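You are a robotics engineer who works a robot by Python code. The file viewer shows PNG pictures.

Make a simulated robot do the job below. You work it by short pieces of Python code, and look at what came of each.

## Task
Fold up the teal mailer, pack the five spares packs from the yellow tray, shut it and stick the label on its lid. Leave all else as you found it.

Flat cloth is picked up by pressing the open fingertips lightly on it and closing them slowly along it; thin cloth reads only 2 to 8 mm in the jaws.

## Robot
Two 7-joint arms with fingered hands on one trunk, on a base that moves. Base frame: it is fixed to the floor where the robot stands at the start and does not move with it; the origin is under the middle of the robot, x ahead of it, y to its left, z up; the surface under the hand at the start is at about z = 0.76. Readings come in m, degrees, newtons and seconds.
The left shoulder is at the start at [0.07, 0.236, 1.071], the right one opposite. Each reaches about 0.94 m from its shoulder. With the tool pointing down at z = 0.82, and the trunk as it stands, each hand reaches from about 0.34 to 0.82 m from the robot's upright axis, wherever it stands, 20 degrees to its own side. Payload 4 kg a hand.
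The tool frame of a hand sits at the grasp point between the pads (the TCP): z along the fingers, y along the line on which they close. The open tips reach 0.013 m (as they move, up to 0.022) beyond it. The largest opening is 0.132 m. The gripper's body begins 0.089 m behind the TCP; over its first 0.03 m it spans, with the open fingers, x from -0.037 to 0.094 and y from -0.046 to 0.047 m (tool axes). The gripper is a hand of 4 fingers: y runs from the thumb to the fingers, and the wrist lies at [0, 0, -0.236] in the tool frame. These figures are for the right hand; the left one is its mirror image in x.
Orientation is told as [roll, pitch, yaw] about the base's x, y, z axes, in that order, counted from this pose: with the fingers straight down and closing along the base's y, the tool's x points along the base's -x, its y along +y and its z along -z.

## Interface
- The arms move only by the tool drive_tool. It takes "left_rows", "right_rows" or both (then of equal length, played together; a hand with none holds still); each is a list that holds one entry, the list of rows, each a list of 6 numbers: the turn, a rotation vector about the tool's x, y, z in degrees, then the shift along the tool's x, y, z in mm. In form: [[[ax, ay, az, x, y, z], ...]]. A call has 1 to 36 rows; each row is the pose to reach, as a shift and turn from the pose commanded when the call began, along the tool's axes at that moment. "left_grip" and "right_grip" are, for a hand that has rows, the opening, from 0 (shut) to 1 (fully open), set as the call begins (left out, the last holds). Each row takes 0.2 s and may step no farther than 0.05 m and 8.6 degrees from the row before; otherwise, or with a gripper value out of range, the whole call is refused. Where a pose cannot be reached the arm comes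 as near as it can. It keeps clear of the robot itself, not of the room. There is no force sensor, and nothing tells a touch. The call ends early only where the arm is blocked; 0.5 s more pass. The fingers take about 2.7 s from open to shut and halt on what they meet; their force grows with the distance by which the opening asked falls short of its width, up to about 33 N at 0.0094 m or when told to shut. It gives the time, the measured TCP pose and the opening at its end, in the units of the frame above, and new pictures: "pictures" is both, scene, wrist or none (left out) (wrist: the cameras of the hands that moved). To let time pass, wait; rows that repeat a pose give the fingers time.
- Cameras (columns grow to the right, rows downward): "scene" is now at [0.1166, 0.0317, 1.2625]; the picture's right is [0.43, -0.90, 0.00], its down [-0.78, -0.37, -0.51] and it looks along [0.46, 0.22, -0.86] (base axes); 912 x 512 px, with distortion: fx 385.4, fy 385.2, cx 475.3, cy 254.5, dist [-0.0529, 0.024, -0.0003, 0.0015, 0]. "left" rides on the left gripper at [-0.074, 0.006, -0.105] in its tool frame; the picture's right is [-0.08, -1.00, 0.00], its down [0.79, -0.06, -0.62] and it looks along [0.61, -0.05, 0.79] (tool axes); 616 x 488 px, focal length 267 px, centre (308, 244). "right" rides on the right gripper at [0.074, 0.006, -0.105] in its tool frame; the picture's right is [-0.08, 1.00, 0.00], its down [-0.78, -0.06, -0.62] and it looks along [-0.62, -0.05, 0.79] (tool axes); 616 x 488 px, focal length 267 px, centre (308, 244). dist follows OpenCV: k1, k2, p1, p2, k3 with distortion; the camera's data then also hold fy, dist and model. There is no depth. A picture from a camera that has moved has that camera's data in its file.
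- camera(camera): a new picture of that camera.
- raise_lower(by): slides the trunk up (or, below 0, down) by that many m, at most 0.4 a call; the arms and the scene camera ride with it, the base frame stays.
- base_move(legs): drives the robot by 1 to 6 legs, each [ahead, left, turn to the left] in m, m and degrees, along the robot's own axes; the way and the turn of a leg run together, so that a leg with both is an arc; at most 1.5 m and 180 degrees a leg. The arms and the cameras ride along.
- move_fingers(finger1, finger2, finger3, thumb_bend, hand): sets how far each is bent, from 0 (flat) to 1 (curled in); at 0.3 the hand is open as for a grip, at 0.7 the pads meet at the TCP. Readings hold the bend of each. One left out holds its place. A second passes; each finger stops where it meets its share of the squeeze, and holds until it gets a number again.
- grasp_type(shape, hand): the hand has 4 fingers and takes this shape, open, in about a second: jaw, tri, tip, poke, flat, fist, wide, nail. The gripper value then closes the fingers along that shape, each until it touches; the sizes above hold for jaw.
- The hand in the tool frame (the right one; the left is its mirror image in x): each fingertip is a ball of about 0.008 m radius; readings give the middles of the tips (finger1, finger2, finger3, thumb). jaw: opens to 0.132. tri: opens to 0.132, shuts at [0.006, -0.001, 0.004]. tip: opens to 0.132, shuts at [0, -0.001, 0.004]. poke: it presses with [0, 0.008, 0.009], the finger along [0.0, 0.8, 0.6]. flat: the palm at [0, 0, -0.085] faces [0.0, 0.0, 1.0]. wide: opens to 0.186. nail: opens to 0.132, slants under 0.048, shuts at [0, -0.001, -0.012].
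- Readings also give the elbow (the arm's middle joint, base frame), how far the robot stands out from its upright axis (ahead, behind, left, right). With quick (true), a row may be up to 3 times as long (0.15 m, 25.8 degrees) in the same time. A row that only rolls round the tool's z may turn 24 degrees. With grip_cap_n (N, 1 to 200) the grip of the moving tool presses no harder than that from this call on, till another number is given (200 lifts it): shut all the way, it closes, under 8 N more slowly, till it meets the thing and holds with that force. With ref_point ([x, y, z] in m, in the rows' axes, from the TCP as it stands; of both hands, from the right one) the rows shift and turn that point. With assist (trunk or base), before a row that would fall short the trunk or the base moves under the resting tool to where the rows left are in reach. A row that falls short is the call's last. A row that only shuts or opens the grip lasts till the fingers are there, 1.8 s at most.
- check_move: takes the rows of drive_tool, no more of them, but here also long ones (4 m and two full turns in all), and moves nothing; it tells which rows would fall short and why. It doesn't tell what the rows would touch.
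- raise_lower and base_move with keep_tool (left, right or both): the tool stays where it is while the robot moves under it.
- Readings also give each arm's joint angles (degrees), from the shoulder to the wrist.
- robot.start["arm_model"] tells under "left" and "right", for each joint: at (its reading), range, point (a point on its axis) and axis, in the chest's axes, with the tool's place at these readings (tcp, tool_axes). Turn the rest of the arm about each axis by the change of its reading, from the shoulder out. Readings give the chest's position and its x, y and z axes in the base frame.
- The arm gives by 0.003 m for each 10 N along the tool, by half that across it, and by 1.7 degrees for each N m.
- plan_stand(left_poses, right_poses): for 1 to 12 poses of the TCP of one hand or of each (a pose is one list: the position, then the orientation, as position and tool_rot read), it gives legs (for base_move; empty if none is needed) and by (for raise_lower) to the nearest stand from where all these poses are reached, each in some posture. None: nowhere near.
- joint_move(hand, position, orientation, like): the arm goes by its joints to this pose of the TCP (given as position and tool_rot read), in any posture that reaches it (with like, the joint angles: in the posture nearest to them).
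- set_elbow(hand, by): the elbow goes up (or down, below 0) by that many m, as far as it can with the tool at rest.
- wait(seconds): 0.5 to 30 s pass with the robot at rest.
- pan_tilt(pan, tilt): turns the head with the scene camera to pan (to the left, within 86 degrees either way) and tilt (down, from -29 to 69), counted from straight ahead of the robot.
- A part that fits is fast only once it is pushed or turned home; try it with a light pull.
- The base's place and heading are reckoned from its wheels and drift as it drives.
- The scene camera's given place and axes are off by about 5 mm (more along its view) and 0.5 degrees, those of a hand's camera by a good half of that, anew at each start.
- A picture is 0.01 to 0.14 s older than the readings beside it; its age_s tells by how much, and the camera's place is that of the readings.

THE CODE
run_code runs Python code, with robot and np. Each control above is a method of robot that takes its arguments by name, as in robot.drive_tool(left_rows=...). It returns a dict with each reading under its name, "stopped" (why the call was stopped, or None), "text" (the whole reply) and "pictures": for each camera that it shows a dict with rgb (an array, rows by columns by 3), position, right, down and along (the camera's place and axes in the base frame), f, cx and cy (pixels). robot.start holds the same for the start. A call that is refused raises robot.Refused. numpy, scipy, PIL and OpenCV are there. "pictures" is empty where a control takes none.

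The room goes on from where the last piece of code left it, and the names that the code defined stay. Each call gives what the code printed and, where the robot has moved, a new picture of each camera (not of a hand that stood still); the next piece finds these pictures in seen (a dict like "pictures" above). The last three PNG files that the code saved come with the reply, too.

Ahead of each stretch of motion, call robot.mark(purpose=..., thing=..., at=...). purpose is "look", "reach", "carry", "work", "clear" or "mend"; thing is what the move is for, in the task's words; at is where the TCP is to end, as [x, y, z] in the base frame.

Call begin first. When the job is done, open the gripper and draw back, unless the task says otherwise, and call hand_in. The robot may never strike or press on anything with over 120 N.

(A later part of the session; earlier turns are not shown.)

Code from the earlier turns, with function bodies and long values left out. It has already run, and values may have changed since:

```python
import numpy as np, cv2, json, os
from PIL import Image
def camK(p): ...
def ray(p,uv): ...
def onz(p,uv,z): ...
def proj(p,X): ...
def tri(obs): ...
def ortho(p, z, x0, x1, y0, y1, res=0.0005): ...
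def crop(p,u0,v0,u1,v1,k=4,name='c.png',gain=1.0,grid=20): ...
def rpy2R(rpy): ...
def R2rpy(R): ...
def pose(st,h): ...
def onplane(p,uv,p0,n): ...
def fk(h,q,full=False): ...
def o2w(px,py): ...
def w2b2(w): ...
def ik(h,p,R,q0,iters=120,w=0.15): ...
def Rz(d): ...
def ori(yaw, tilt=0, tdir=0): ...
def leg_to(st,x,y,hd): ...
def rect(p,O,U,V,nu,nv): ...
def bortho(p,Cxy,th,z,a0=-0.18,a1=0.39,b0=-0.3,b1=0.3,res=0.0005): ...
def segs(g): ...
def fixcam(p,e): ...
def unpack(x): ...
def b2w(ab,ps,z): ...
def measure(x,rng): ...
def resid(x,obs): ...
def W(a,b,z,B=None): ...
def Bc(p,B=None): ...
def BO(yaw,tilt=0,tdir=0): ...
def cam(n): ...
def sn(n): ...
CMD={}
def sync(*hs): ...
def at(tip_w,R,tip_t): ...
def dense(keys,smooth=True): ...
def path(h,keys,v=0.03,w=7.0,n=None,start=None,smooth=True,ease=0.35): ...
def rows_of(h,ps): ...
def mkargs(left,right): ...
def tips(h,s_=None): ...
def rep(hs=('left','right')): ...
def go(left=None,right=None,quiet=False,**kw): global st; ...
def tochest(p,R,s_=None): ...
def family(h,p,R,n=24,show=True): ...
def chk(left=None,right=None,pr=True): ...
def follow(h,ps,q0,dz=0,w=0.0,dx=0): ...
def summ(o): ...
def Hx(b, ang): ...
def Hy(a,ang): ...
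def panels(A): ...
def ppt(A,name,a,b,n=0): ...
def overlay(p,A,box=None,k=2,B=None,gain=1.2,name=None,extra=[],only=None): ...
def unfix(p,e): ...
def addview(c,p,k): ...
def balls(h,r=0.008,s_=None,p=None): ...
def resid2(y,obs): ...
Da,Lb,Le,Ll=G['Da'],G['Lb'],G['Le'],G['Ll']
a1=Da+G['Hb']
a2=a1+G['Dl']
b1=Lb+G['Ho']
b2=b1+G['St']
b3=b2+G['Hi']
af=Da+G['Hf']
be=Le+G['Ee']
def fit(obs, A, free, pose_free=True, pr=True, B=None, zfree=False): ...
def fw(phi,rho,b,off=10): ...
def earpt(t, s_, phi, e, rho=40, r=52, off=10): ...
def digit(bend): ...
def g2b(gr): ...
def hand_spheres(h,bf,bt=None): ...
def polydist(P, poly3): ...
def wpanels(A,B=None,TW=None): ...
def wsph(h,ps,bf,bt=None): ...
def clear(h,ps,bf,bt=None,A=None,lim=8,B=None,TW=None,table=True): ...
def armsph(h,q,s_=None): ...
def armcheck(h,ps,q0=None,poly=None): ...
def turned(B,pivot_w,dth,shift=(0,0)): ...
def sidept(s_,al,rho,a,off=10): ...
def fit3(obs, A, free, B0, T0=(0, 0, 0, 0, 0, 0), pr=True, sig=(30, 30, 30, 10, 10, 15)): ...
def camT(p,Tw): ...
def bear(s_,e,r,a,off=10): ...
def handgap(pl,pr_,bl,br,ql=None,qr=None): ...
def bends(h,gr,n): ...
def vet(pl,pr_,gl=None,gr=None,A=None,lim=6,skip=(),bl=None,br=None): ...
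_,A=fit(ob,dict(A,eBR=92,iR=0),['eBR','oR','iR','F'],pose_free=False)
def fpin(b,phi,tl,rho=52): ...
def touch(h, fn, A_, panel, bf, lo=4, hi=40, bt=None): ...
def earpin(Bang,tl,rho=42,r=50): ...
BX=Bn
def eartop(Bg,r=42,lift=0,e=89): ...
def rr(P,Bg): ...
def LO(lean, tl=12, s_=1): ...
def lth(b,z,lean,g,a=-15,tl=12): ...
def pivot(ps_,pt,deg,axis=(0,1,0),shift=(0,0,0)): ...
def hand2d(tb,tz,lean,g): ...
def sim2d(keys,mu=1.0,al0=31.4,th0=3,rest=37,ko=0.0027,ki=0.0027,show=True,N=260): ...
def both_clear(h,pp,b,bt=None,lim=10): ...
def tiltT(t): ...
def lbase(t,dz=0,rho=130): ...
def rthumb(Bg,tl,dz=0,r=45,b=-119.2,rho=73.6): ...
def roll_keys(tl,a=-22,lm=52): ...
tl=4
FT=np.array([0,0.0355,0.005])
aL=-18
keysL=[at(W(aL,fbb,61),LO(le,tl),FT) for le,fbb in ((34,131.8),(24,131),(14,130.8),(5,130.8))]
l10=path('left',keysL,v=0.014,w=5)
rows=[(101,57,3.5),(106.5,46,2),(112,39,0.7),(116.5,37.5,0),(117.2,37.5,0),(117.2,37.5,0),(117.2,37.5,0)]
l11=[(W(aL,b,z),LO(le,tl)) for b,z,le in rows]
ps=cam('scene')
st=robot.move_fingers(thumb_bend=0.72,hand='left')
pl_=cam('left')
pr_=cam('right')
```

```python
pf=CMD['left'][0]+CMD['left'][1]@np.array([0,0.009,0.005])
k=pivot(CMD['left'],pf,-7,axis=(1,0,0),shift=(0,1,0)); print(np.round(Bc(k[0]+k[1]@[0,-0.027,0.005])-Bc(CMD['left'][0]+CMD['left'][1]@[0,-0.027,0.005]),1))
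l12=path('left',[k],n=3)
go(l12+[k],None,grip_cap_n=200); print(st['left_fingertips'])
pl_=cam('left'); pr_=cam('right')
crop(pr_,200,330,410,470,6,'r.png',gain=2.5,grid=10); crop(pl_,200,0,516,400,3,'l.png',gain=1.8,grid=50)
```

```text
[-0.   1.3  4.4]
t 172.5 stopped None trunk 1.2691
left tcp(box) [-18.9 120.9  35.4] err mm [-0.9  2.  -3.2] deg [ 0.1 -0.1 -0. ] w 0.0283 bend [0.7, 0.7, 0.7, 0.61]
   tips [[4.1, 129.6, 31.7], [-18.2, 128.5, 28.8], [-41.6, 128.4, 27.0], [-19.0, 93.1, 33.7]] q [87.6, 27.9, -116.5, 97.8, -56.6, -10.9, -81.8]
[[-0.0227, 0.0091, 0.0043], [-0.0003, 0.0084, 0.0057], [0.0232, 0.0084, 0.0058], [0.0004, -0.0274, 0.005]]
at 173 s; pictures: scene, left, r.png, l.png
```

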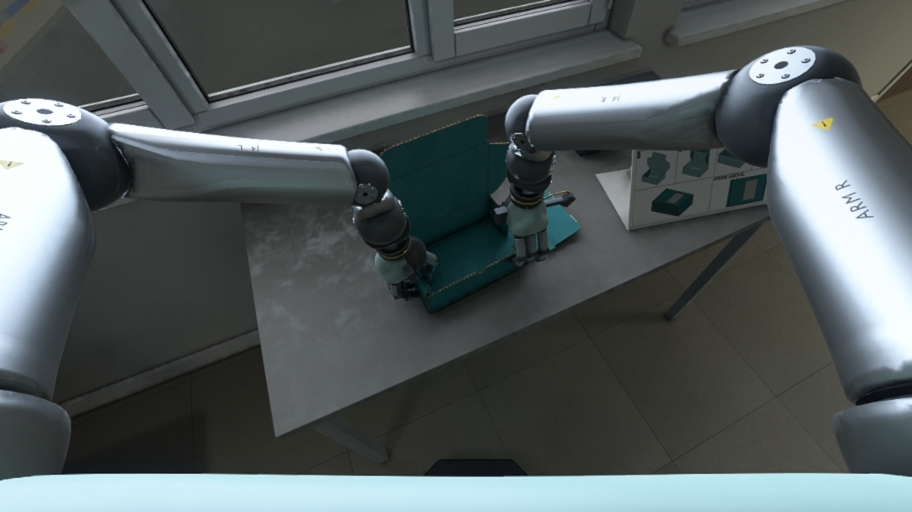

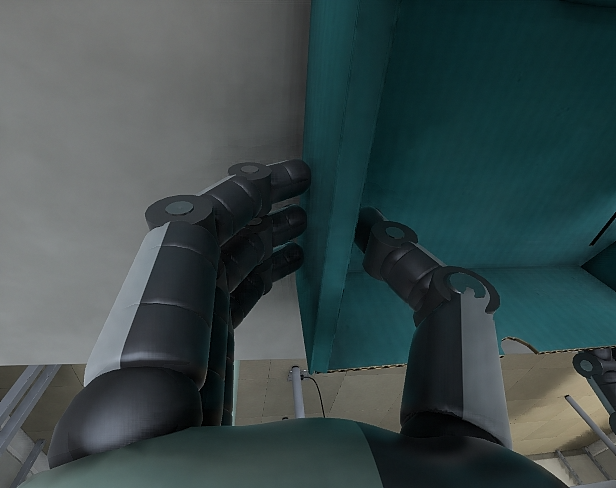

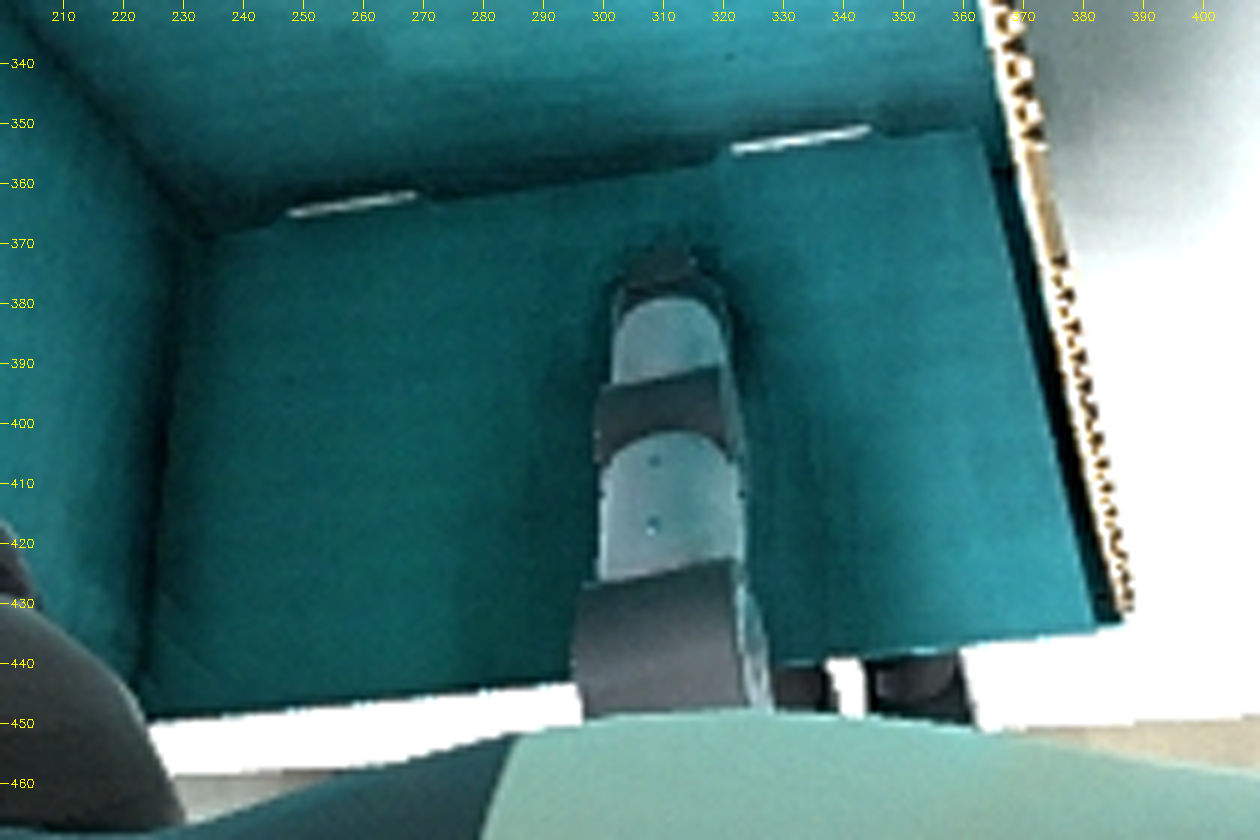

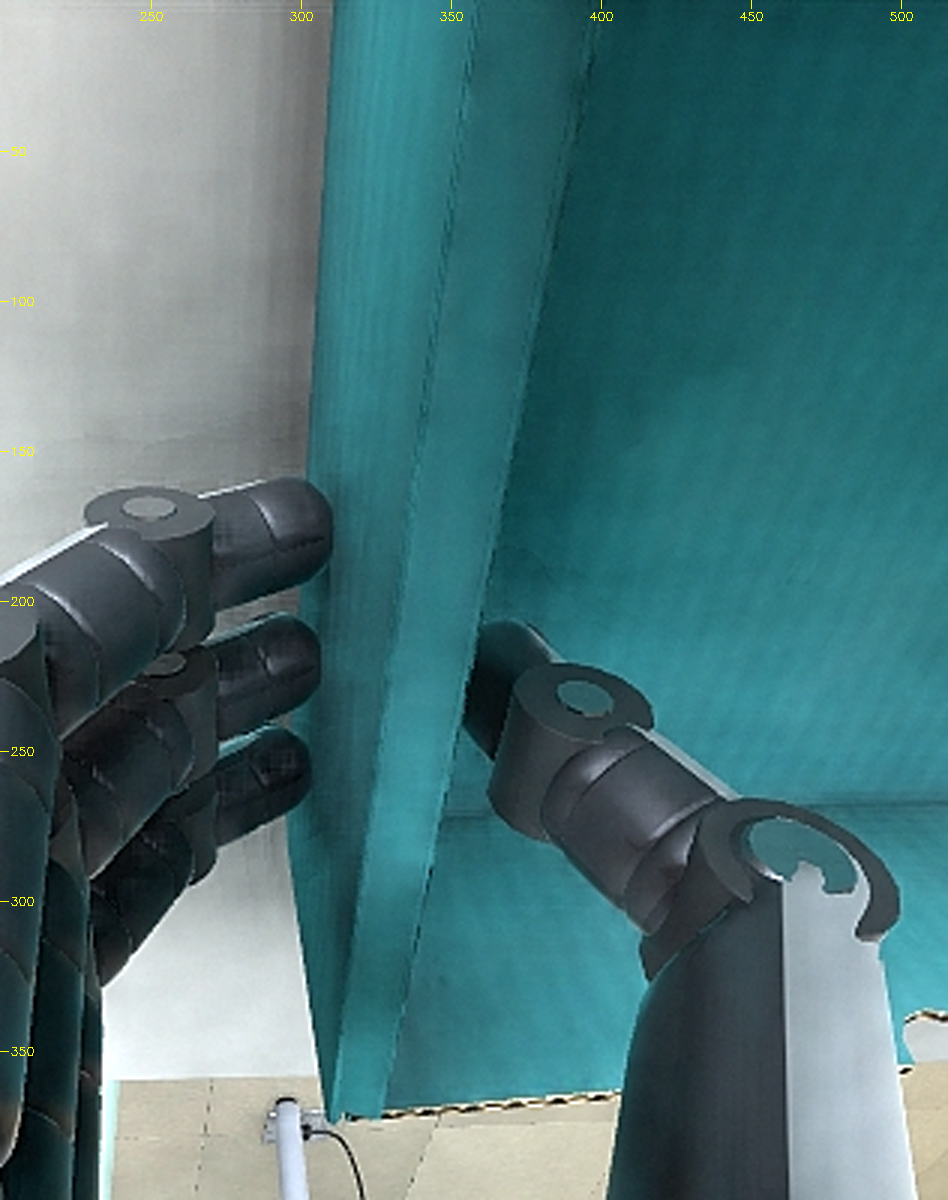

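```python
st=robot.move_fingers(thumb_bend=0.78,hand='left'); rep(); print(st['left_fingertips']); print(st['text'][:200])
pl_=cam('left'); pr_=cam('right')
crop(pr_,200,330,410,470,6,'r.png',gain=2.5,grid=10); crop(pl_,200,0,516,400,3,'l.png',gain=1.8,grid=50)
```

```text
t 173.4 stopped None trunk 1.2691
left tcp(box) [-17.8 120.5  37.8] err mm [ 0.2  1.6 -0.8] deg [ 0.1 -0.  -0. ] w 0.0173 bend [0.7, 0.69, 0.69, 0.69]
   tips [[5.1, 129.2, 34.0], [-17.1, 128.2, 30.3], [-40.2, 128.7, 29.3], [-18.4, 105.9, 34.8]] q [87.6, 27.9, -116.5, 97.7, -56.6, -10.8, -81.8]
right tcp(box) [ -66.8 -101.3   58.6] err mm [ 4.1 -1.3  3.1] deg [-0.8 -2.4  0.1] w 0.1187 bend [0.56, 0.62, 0.6, 0.32]
   tips [[-100.5, -119.6, 53.3], [-88.9, -97.0, 54.2], [-87.7, -74.2, 54.0], [32.5, -117.9, 71.3]] q [92.7, 10.9, -122.8, 72.5, -60.5, 11.4, -46.1]
[[-0.0227, 0.0091, 0.0043], [-0.0003, 0.0086, 0.0066], [0.0228, 0.0092, 0.0059], [0.0009, -0.0141, 0.0047]]
time_s: 173.4
left_position: [0.414, 0.2233, 0.8008]
left_tool_rot: [-6.9, -4.0, 6.3]
left_gripper_width: 0.0173
left_shape: fingers
left_bend: [0.7, 0.69, 0.69, 0.69]
left_fingertips: [[-0.0227, 0.00
at 173 s; pictures: scene, left, r.png, l.png
```

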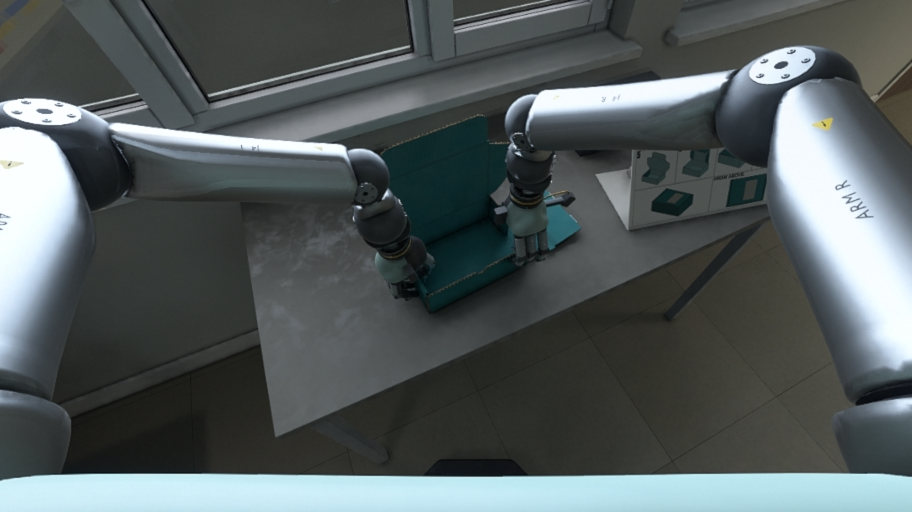

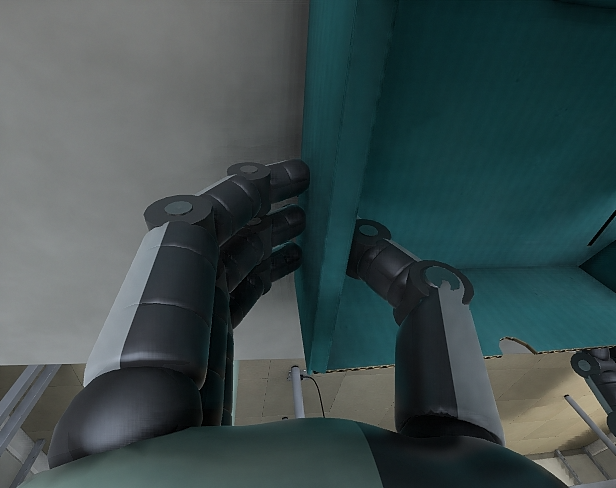

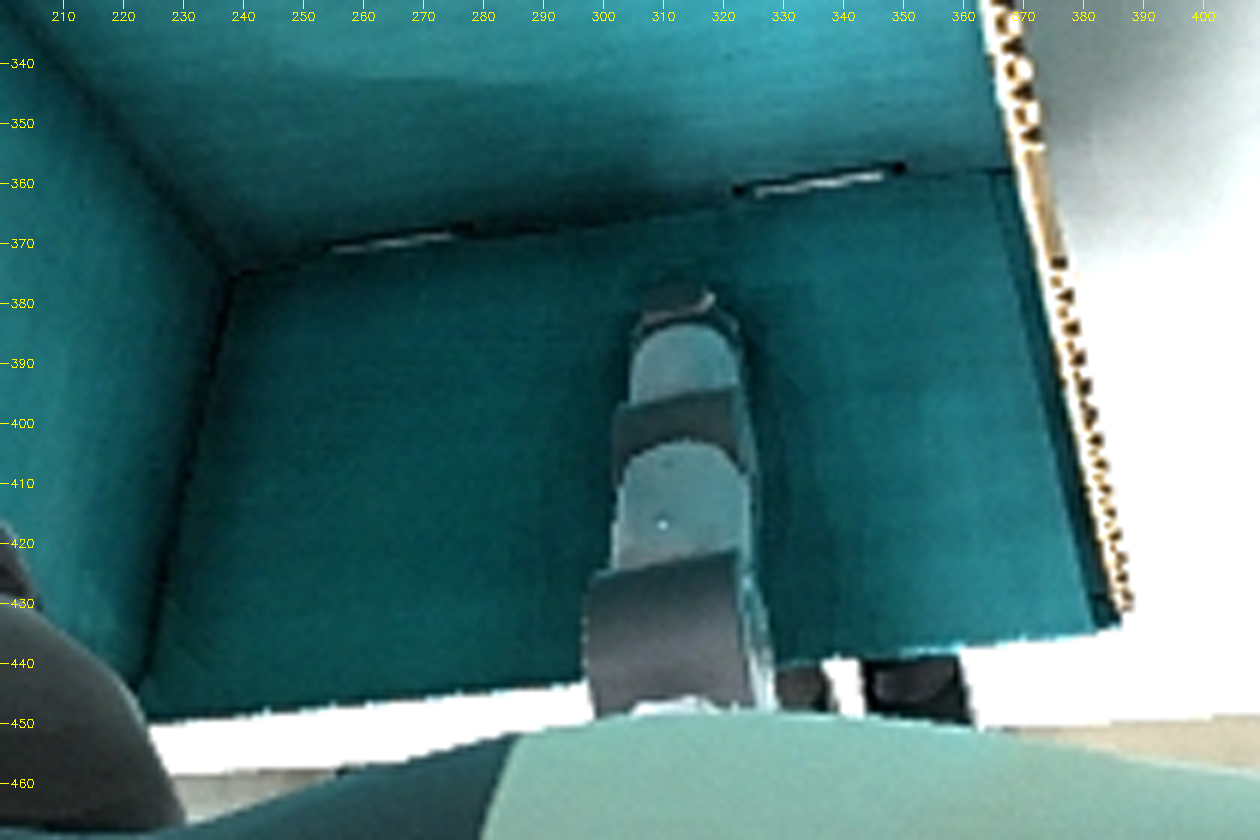

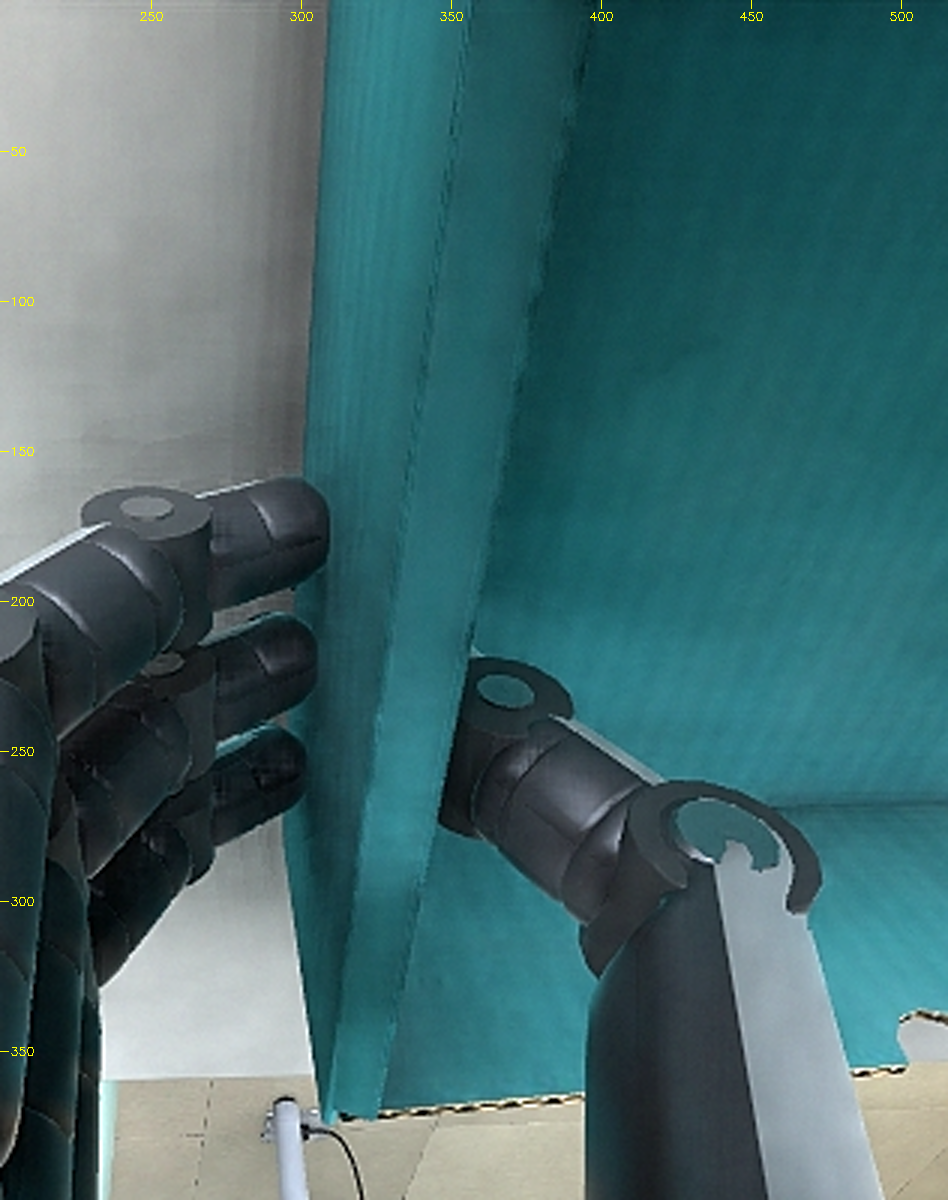

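```python
prev=pr_
pf=CMD['left'][0]+CMD['left'][1]@np.array([0,0.009,0.005])
k=pivot(CMD['left'],pf,10,axis=(1,0,0),shift=(0,0,-6))
l12=path('left',[k],n=4)
robot.mark(purpose='work',thing='mailer left tabs (press home)',at=list(map(float,k[0])))
go(l12,None); print(st['left_fingertips']); print([l for l in st['text'].split('\n') if 'click' in l.lower() or 'hear' in l.lower() or 'sound' in l.lower()])
pl_=cam('left'); pr_=cam('right')
a_=crop(prev,230,345,380,390,9,None,gain=2.5,grid=10); b_=crop(pr_,230,345,380,390,9,None,gain=2.5,grid=10); Image.fromarray(np.vstack([a_,b_])).save('r.png')
crop(pl_,200,0,516,400,3,'l.png',gain=1.8,grid=50)
```

```text
t 174.6 stopped None trunk 1.2694
left tcp(box) [-17.9 117.9  34.6] err mm [ 0.1 -0.1  3.6] deg [ 0.2 -0.4  0.1] w 0.0171 bend [0.69, 0.69, 0.69, 0.69]
   tips [[5.1, 127.1, 32.6], [-17.1, 126.8, 28.5], [-40.2, 127.4, 27.5], [-17.5, 105.0, 29.8]] q [88.0, 18.3, -117.2, 88.7, -66.0, -5.0, -79.4]
[[-0.0227, 0.0091, 0.0043], [-0.0003, 0.0086, 0.0066], [0.0228, 0.0092, 0.0059], [-0.0001, -0.0131, 0.0041]]
[]
at 175 s; pictures: scene, left, r.png, l.png
```

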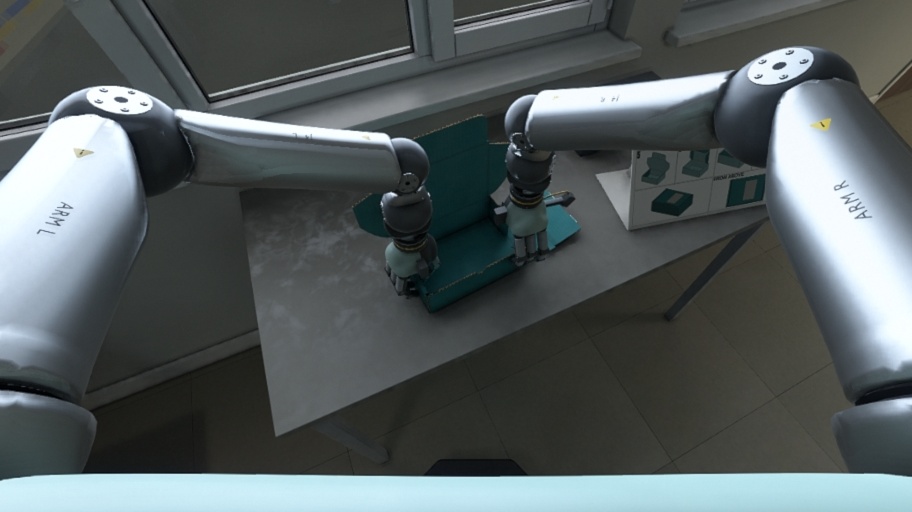

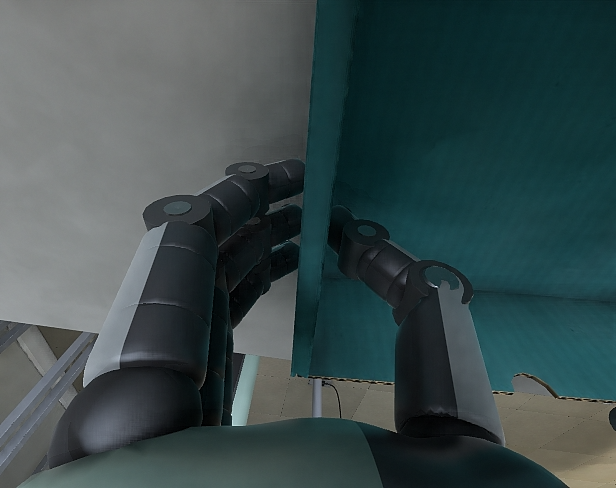

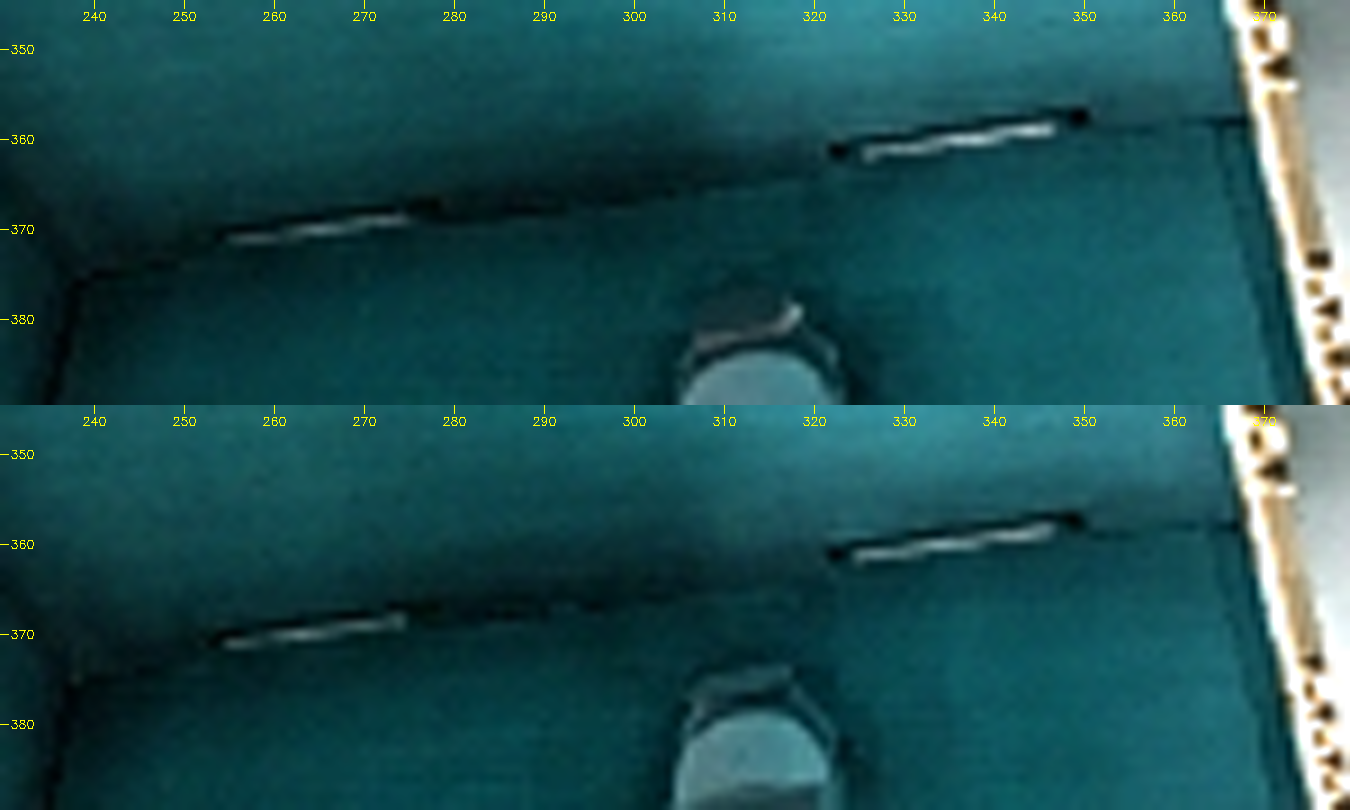

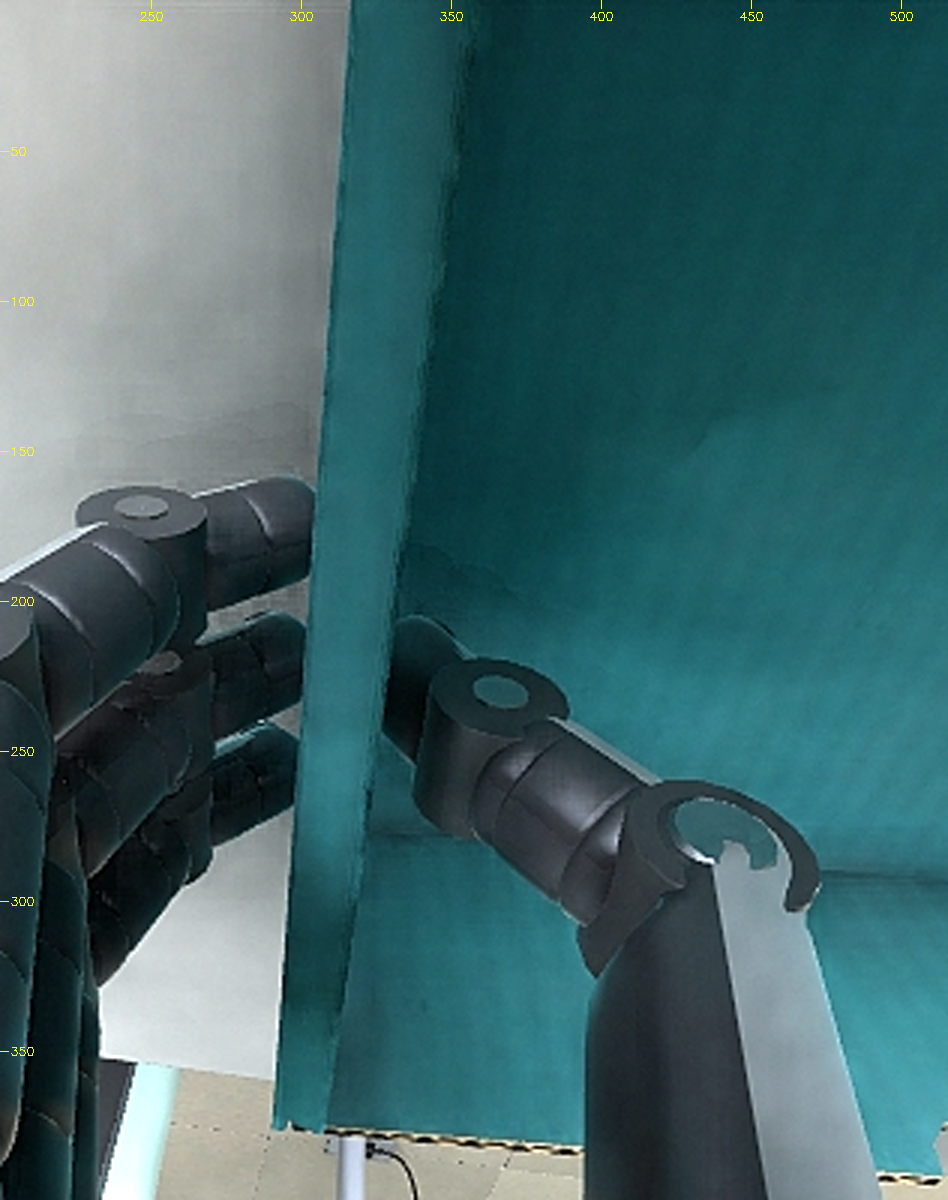

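```python
A.update(oL=90,iL=180,eFL=90,eBL=90,F=85,B=86,lid=-1.5,tuck=0,wL=0,eFR=80,eBR=86,oR=34,iR=0)
def RO(lean,tl=0): return LO(lean,tl,-1)
FTi=np.array([0,0.0355,0.005]); TTo=np.array([0,-0.0369,0.004])
def rfi(b,z,lean,a=0,tl=0): return at(W(a,-b,z),RO(lean,tl),FTi)
def rto(b,z,lean,a=0,tl=0): return at(W(a,-b,z),RO(lean,tl),TTo)
def rroll(tl=0,a=0):
    k1=[rfi(190,150,15,a,tl),rfi(250,122,33,a,tl),rfi(266,95,42,a,tl),rfi(258,74,44,a,tl)]
    k2=[rfi(243,76,45,a,tl),rfi(217,99,46,a,tl),rfi(180,116,48,a,tl),rfi(141,121,50,a,tl),rto(152,65,52,a,tl),rto(133,62,50,a,tl)]+[rto(131,61,le,a,tl) for le in (42,32,22,13,5)]+[(W(a,-117,37),RO(0,tl))]
    return k1,k2
B0=dict(BX); pl0=pose(st,'left'); relL=(Bc(pl0[0]),Rz(BX['th']).T@pl0[1])
for th,c in ((5.85,(0.44,0.105)),(-15,(0.42,0.15)),(-15,(0.42,0.22)),(-25,(0.42,0.13)),(-25,(0.42,0.18)),(-35,(0.42,0.12)),(-5,(0.42,0.26))):
    BX.update(th=th,c=np.array(c)); k1,k2=rroll()
    pa=path('right',k1,v=0.04,w=8); pb=path('right',k2,v=0.03,w=7,start=pa[-1])
    print(th,c); armcheck('right',pa+pb); print('   hand-card',min(clear('right',p,0.535,lim=999,table=False)['card'][1] for p in pa+pb))
    armcheck('left',path('left',[(W(*relL[0]),Rz(th)@relL[1])]))
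BX.update(B0)
```

```text
5.85 (0.44, 0.105)
right err 0.574 margins [76.  1.  1.  1.  1.  1. 96.] end [ 89. -22. -73.   3. -71.  -2. -76.] arm-obstacle mm 47
   hand-card -45.4
left err 0.000 margins [ 82.  41.  30.  55.  18. 110.  93.] end [  88.   18. -117.   89.  -66.   -5.  -79.] arm-obstacle mm 471
-15 (0.42, 0.15)
right err 0.000 margins [ 76.  33.  25.  42.   9.  65. 124.] end [  79.   11. -100.   66.  -74.   -5.   46.] arm-obstacle mm 120
   hand-card 78.2
left err 0.000 margins [ 79.  43.  25.  49.  19. 109.  70.] end [  91.   25. -122.   95.  -60.   -6. -102.] arm-obstacle mm 482
-15 (0.42, 0.22)
right err 0.000 margins [ 76.  27.  25.  58.  10.  78. 116.] end [  79.    4. -103.   67.  -73.   -4.   54.] arm-obstacle mm 140
   hand-card 127.8
left err 0.000 margins [ 77.  44.  22.  41.  19. 105.  66.] end [  93.   36. -125.  103.  -59.  -10. -106.] arm-obstacle mm 491
-25 (0.42, 0.13)
right err 0.000 margins [ 76.  33.  25.  53.  12.  79. 112.] end [  80.   15. -103.   73.  -72.   -4.   59.] arm-obstacle mm 182
   hand-card 127.9
left err 0.000 margins [ 78.  41.  23.  55.  19. 111.  58.] end [  92.   22. -124.   89.  -58.   -3. -114.] arm-obstacle mm 475
-25 (0.42, 0.18)
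right err 0.000 margins [ 76.  33.  25.  47.  11.  86. 106.] end [  80.   10. -104.   74.  -73.   -5.   65.] arm-obstacle mm 193
   hand-card 149.9
left err 0.000 margins [ 77.  43.  22.  49.  19. 110.  56.] end [  93.   29. -125.   95.  -57.   -5. -116.] arm-obstacle mm 482
-35 (0.42, 0.12)
right err 0.000 margins [76. 33. 25. 41. 12. 90. 99.] end [  81.   18. -104.   78.  -71.   -5.   72.] arm-obstacle mm 234
   hand-card 181.9
left err 0.000 margins [ 77.  41.  21.  57.  19. 111.  47.] end [  93.   19. -126.   83.  -56.    1. -125.] arm-obstacle mm 473
-5 (0.42, 0.26)
right err 0.000 margins [ 76.  20.  25.  32.   8.  62. 128.] end [  77.   -3. -100.   57.  -76.   -6.   42.] arm-obstacle mm 102
   hand-card 100.7
left err 0.000 margins [ 77.  44.  22.  35.  19. 102.  75.] end [  93.   43. -125.  109.  -60.  -13.  -97.] arm-obstacle mm 489
at 175 s; pictures: none, as the robot has not moved
```

```python
THR=np.array([0,-0.097,-0.009]); Rk=pose(st,'right')[1]; Rk=BO(80,0,0)
def rt(a,b,z): return at(W(a,b,z),Rk,THR)
print(np.round(Bc(CMD['right'][0]+CMD['right'][1]@THR),1))
keys=[(CMD['right'][0]+[0,0,0.014],CMD['right'][1]),rt(20,-122,86),rt(-12,-150,90),rt(-27,-168,74),rt(-28,-163,54),rt(-26,-144,50),rt(-25,-128,51)]
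r10=path('right',keys,v=0.014,w=5)
r10+=path('right',[rt(-25,-134,70),rt(-22,-140,105)],v=0.025,start=r10[-1])
At=dict(A,eFR=62,oR=14)
for p in r10: print(np.round(Bc(p[0]+p[1]@THR)),clear('right',p,0.58,0.08,A=At,lim=6))
vet(None,r10,br=0.4)
```

```text
[  24.9 -117.    59.5]
[  25. -117.   68.] {'F': ('f3.2', 0.8), 'eBR': ('th.2', -4.8)}
[  24. -118.   80.] {'F': ('f3.2', 1.2), 'eBR': ('th.2', 2.7)}
[  16. -126.   87.] {}
[   6. -134.   89.] {}
[  -4. -142.   90.] {}
[ -14. -152.   90.] {}
[ -22. -162.   84.] {}
[ -27. -168.   74.] {}
[ -28. -166.   60.] {}
[ -27. -158.   52.] {'eFR': ('th.2', -0.6)}
[ -26. -147.   50.] {'eFR': ('th.2', -11.1)}
[ -25. -136.   50.] {'eFR': ('th.1', -4.6)}
[ -25. -128.   51.] {'eFR': ('th.1', 3.1)}
[ -25. -133.   67.] {'eFR': ('th.2', 3.0)}
[ -24. -138.   88.] {}
[ -22. -140.  105.] {}
right err 0.000 margins [ 72.  33.  23.  56.  21. 100. 123.] end [  98.   22. -121.   88.  -62.    8.  -44.] arm-obstacle mm 252
hand gap (97, 'j6', 'aux', 1)
CHECK 0 16 every row is in reach
at 175 s; pictures: scene
```

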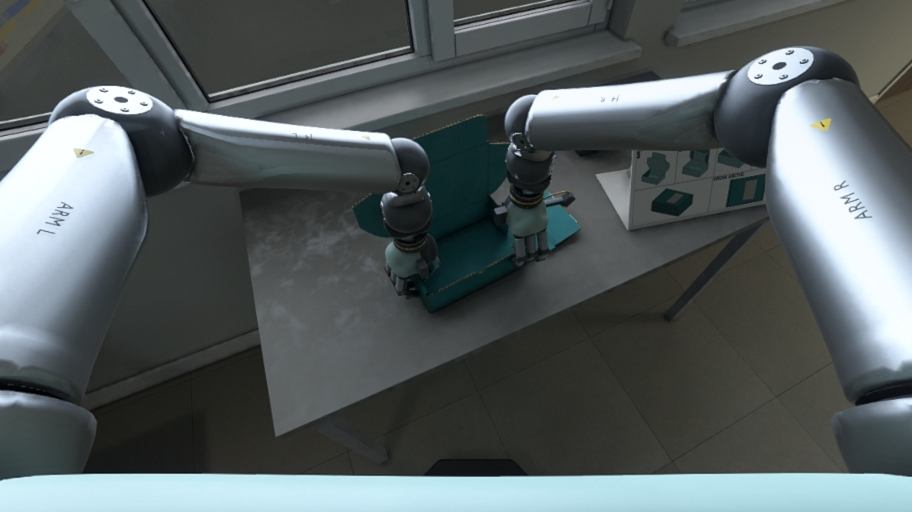

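```python
robot.mark(purpose='work',thing='mailer right front ear (push it in)',at=list(map(float,r10[12][0])))
go(None,r10); rep(['left'])
ps=cam('scene'); pl_=cam('left'); pr_=cam('right')
overlay(ps,A,(345,100,620,330),4,name='s.png',gain=1.8); overlay(pr_,A,None,2,name='r.png',gain=1.5); overlay(pl_,A,None,2,name='l.png',gain=1.5)
```

```text
t 178.1 stopped None trunk 1.2724
right tcp(box) [-115.1 -126.2   96. ] err mm [ 2.4 -3.  -0. ] deg [0.  0.1 0.1] w 0.1152 bend [0.56, 0.62, 0.62, 0.34]
   tips [[-148.7, -144.5, 90.2], [-137.1, -122.9, 90.8], [-133.1, -99.9, 93.3], [-18.8, -141.9, 107.1]] q [97.4, 22.1, -120.8, 87.6, -62.3, 7.8, -44.6]
t 178.1 stopped None trunk 1.2724
left tcp(box) [-17.7 115.5  33.6] err mm [ 0.3 -2.4  2.6] deg [ 0.2 -0.4  0.1] w 0.0175 bend [0.69, 0.69, 0.7, 0.69]
   tips [[5.5, 125.9, 31.3], [-16.9, 124.5, 27.5], [-40.0, 125.1, 26.5], [-17.3, 102.7, 28.8]] q [87.6, 18.1, -117.3, 88.4, -65.6, -5.3, -79.3]
at 178 s; pictures: scene, right, s.png, r.png, l.png
```

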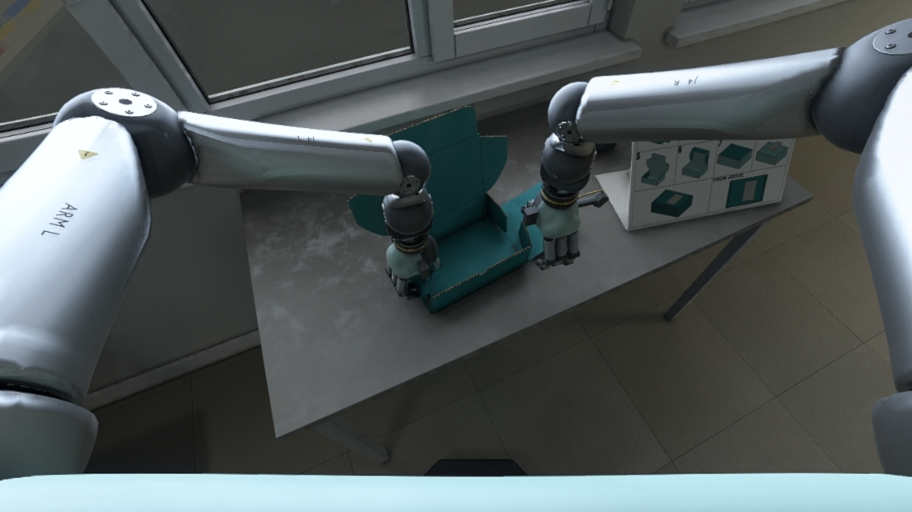

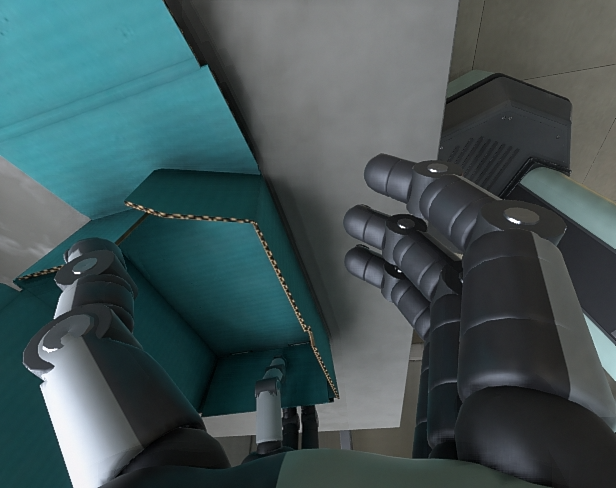

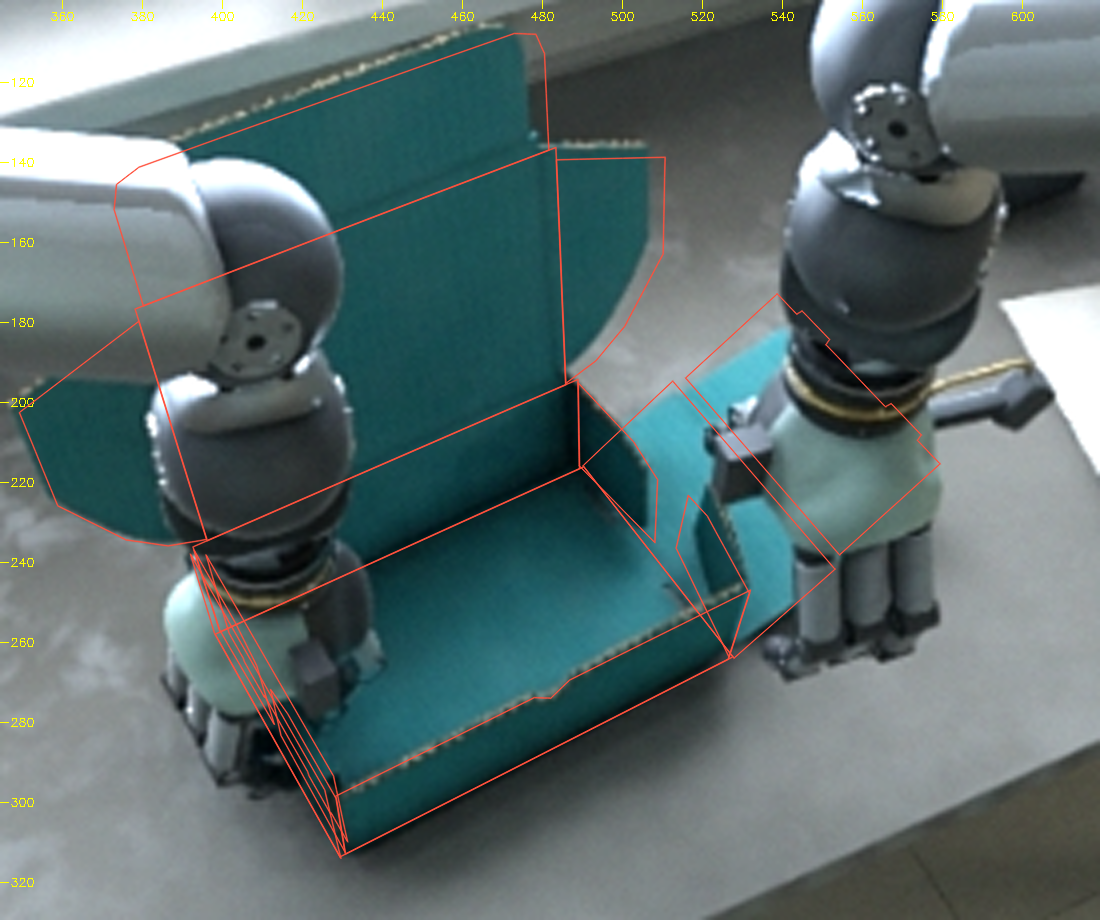

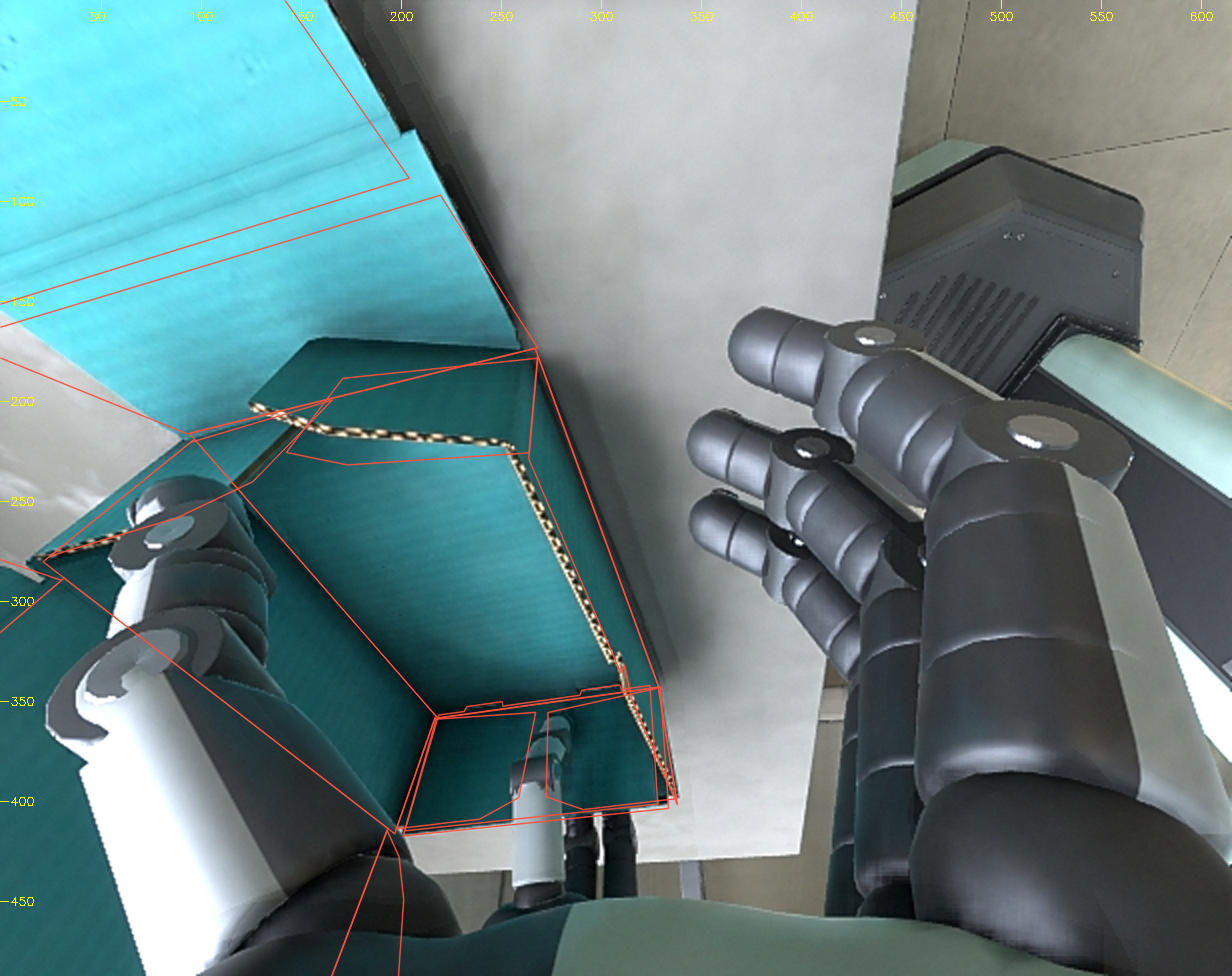

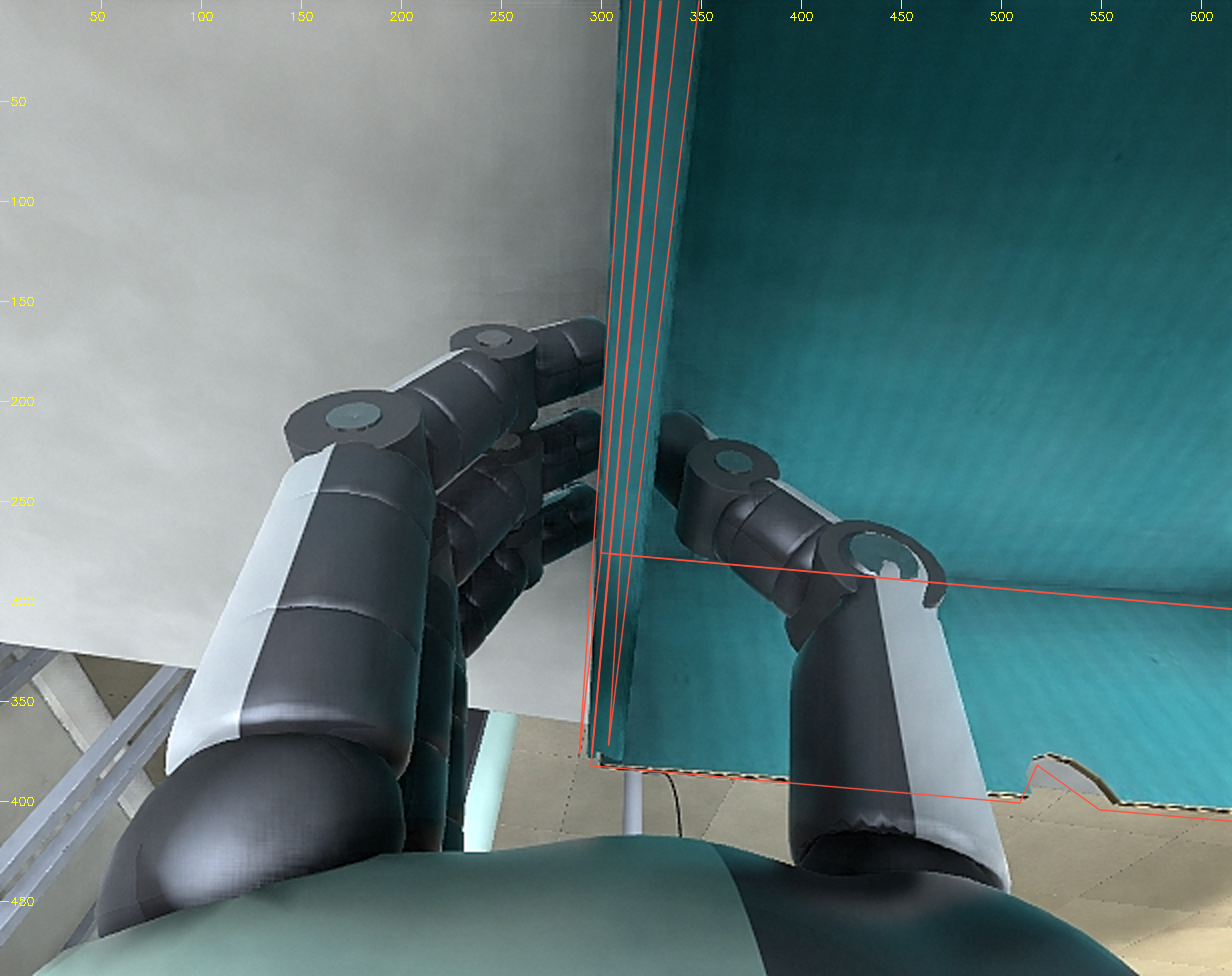

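```python
crop(pr_,0,0,300,300,4,'r.png',gain=1.5,grid=20); crop(pl_,500,0,616,330,4,'l.png',gain=1.8,grid=20)
obs=[(pr_,'base',(Da,-Le),(89,219)),(pr_,'base',(-Da,-Le),(261,175)),(pr_,'base',(Da,113),(217,357)),
(pr_,'F',(-af,-Le),(255,222)),(pr_,'F',(-af,Le),(338,399)),(pr_,'B',(a1,-Le),(15,279)),(pr_,'oR',(-Da-1,-b1),(207,65)),(pr_,'iR',((-75,-b2),(-74,-b3)),(165,0)),(pr_,'eFR',(-Da-55,-be),(125,203)),(pr_,'eFR',(-Da-4,-be),(156,170)),
(ps,'lid',(a2,-105),(477,134)),(ps,'base',(-Da,Lb),(431,312)),(ps,'base',(-Da,-Lb),(526.5,263)),(ps,'oR',(Da+1,-b1),(515,196)),(ps,'iR',((75,-b2),(74,-b3)),(540,182)),(ps,'eBR',(Da+55,-be),(506,222))]
B2,A2=fit(obs,A,['F','B','oR','iR','eFR','eBR'],zfree=True)
overlay(ps,A2,(445,100,620,300),5,B=B2,name='s.png',gain=1.8)
```

```text
shift(box mm) [ 2.3 -2.5] dth 1.22 dz -1.0 {'F': 84.0, 'B': 85.2, 'oR': 15.5, 'iR': -0.4, 'eFR': 69.4, 'eBR': 91.5} res [ 2.9 -0.3 -0.4 -1.9 -1.1 -2.3  0.   0.7  0.4 -0.4 -0.7  0.8  1.3  0.3 -0.4 -0.6 -0.   0.1  0.2  2.7  1.2  0.3  1.   1.3 -1.6 -0.9  1.7  0.5 -0.5 -3.5]
at 178 s; pictures: r.png, l.png, s.png
```

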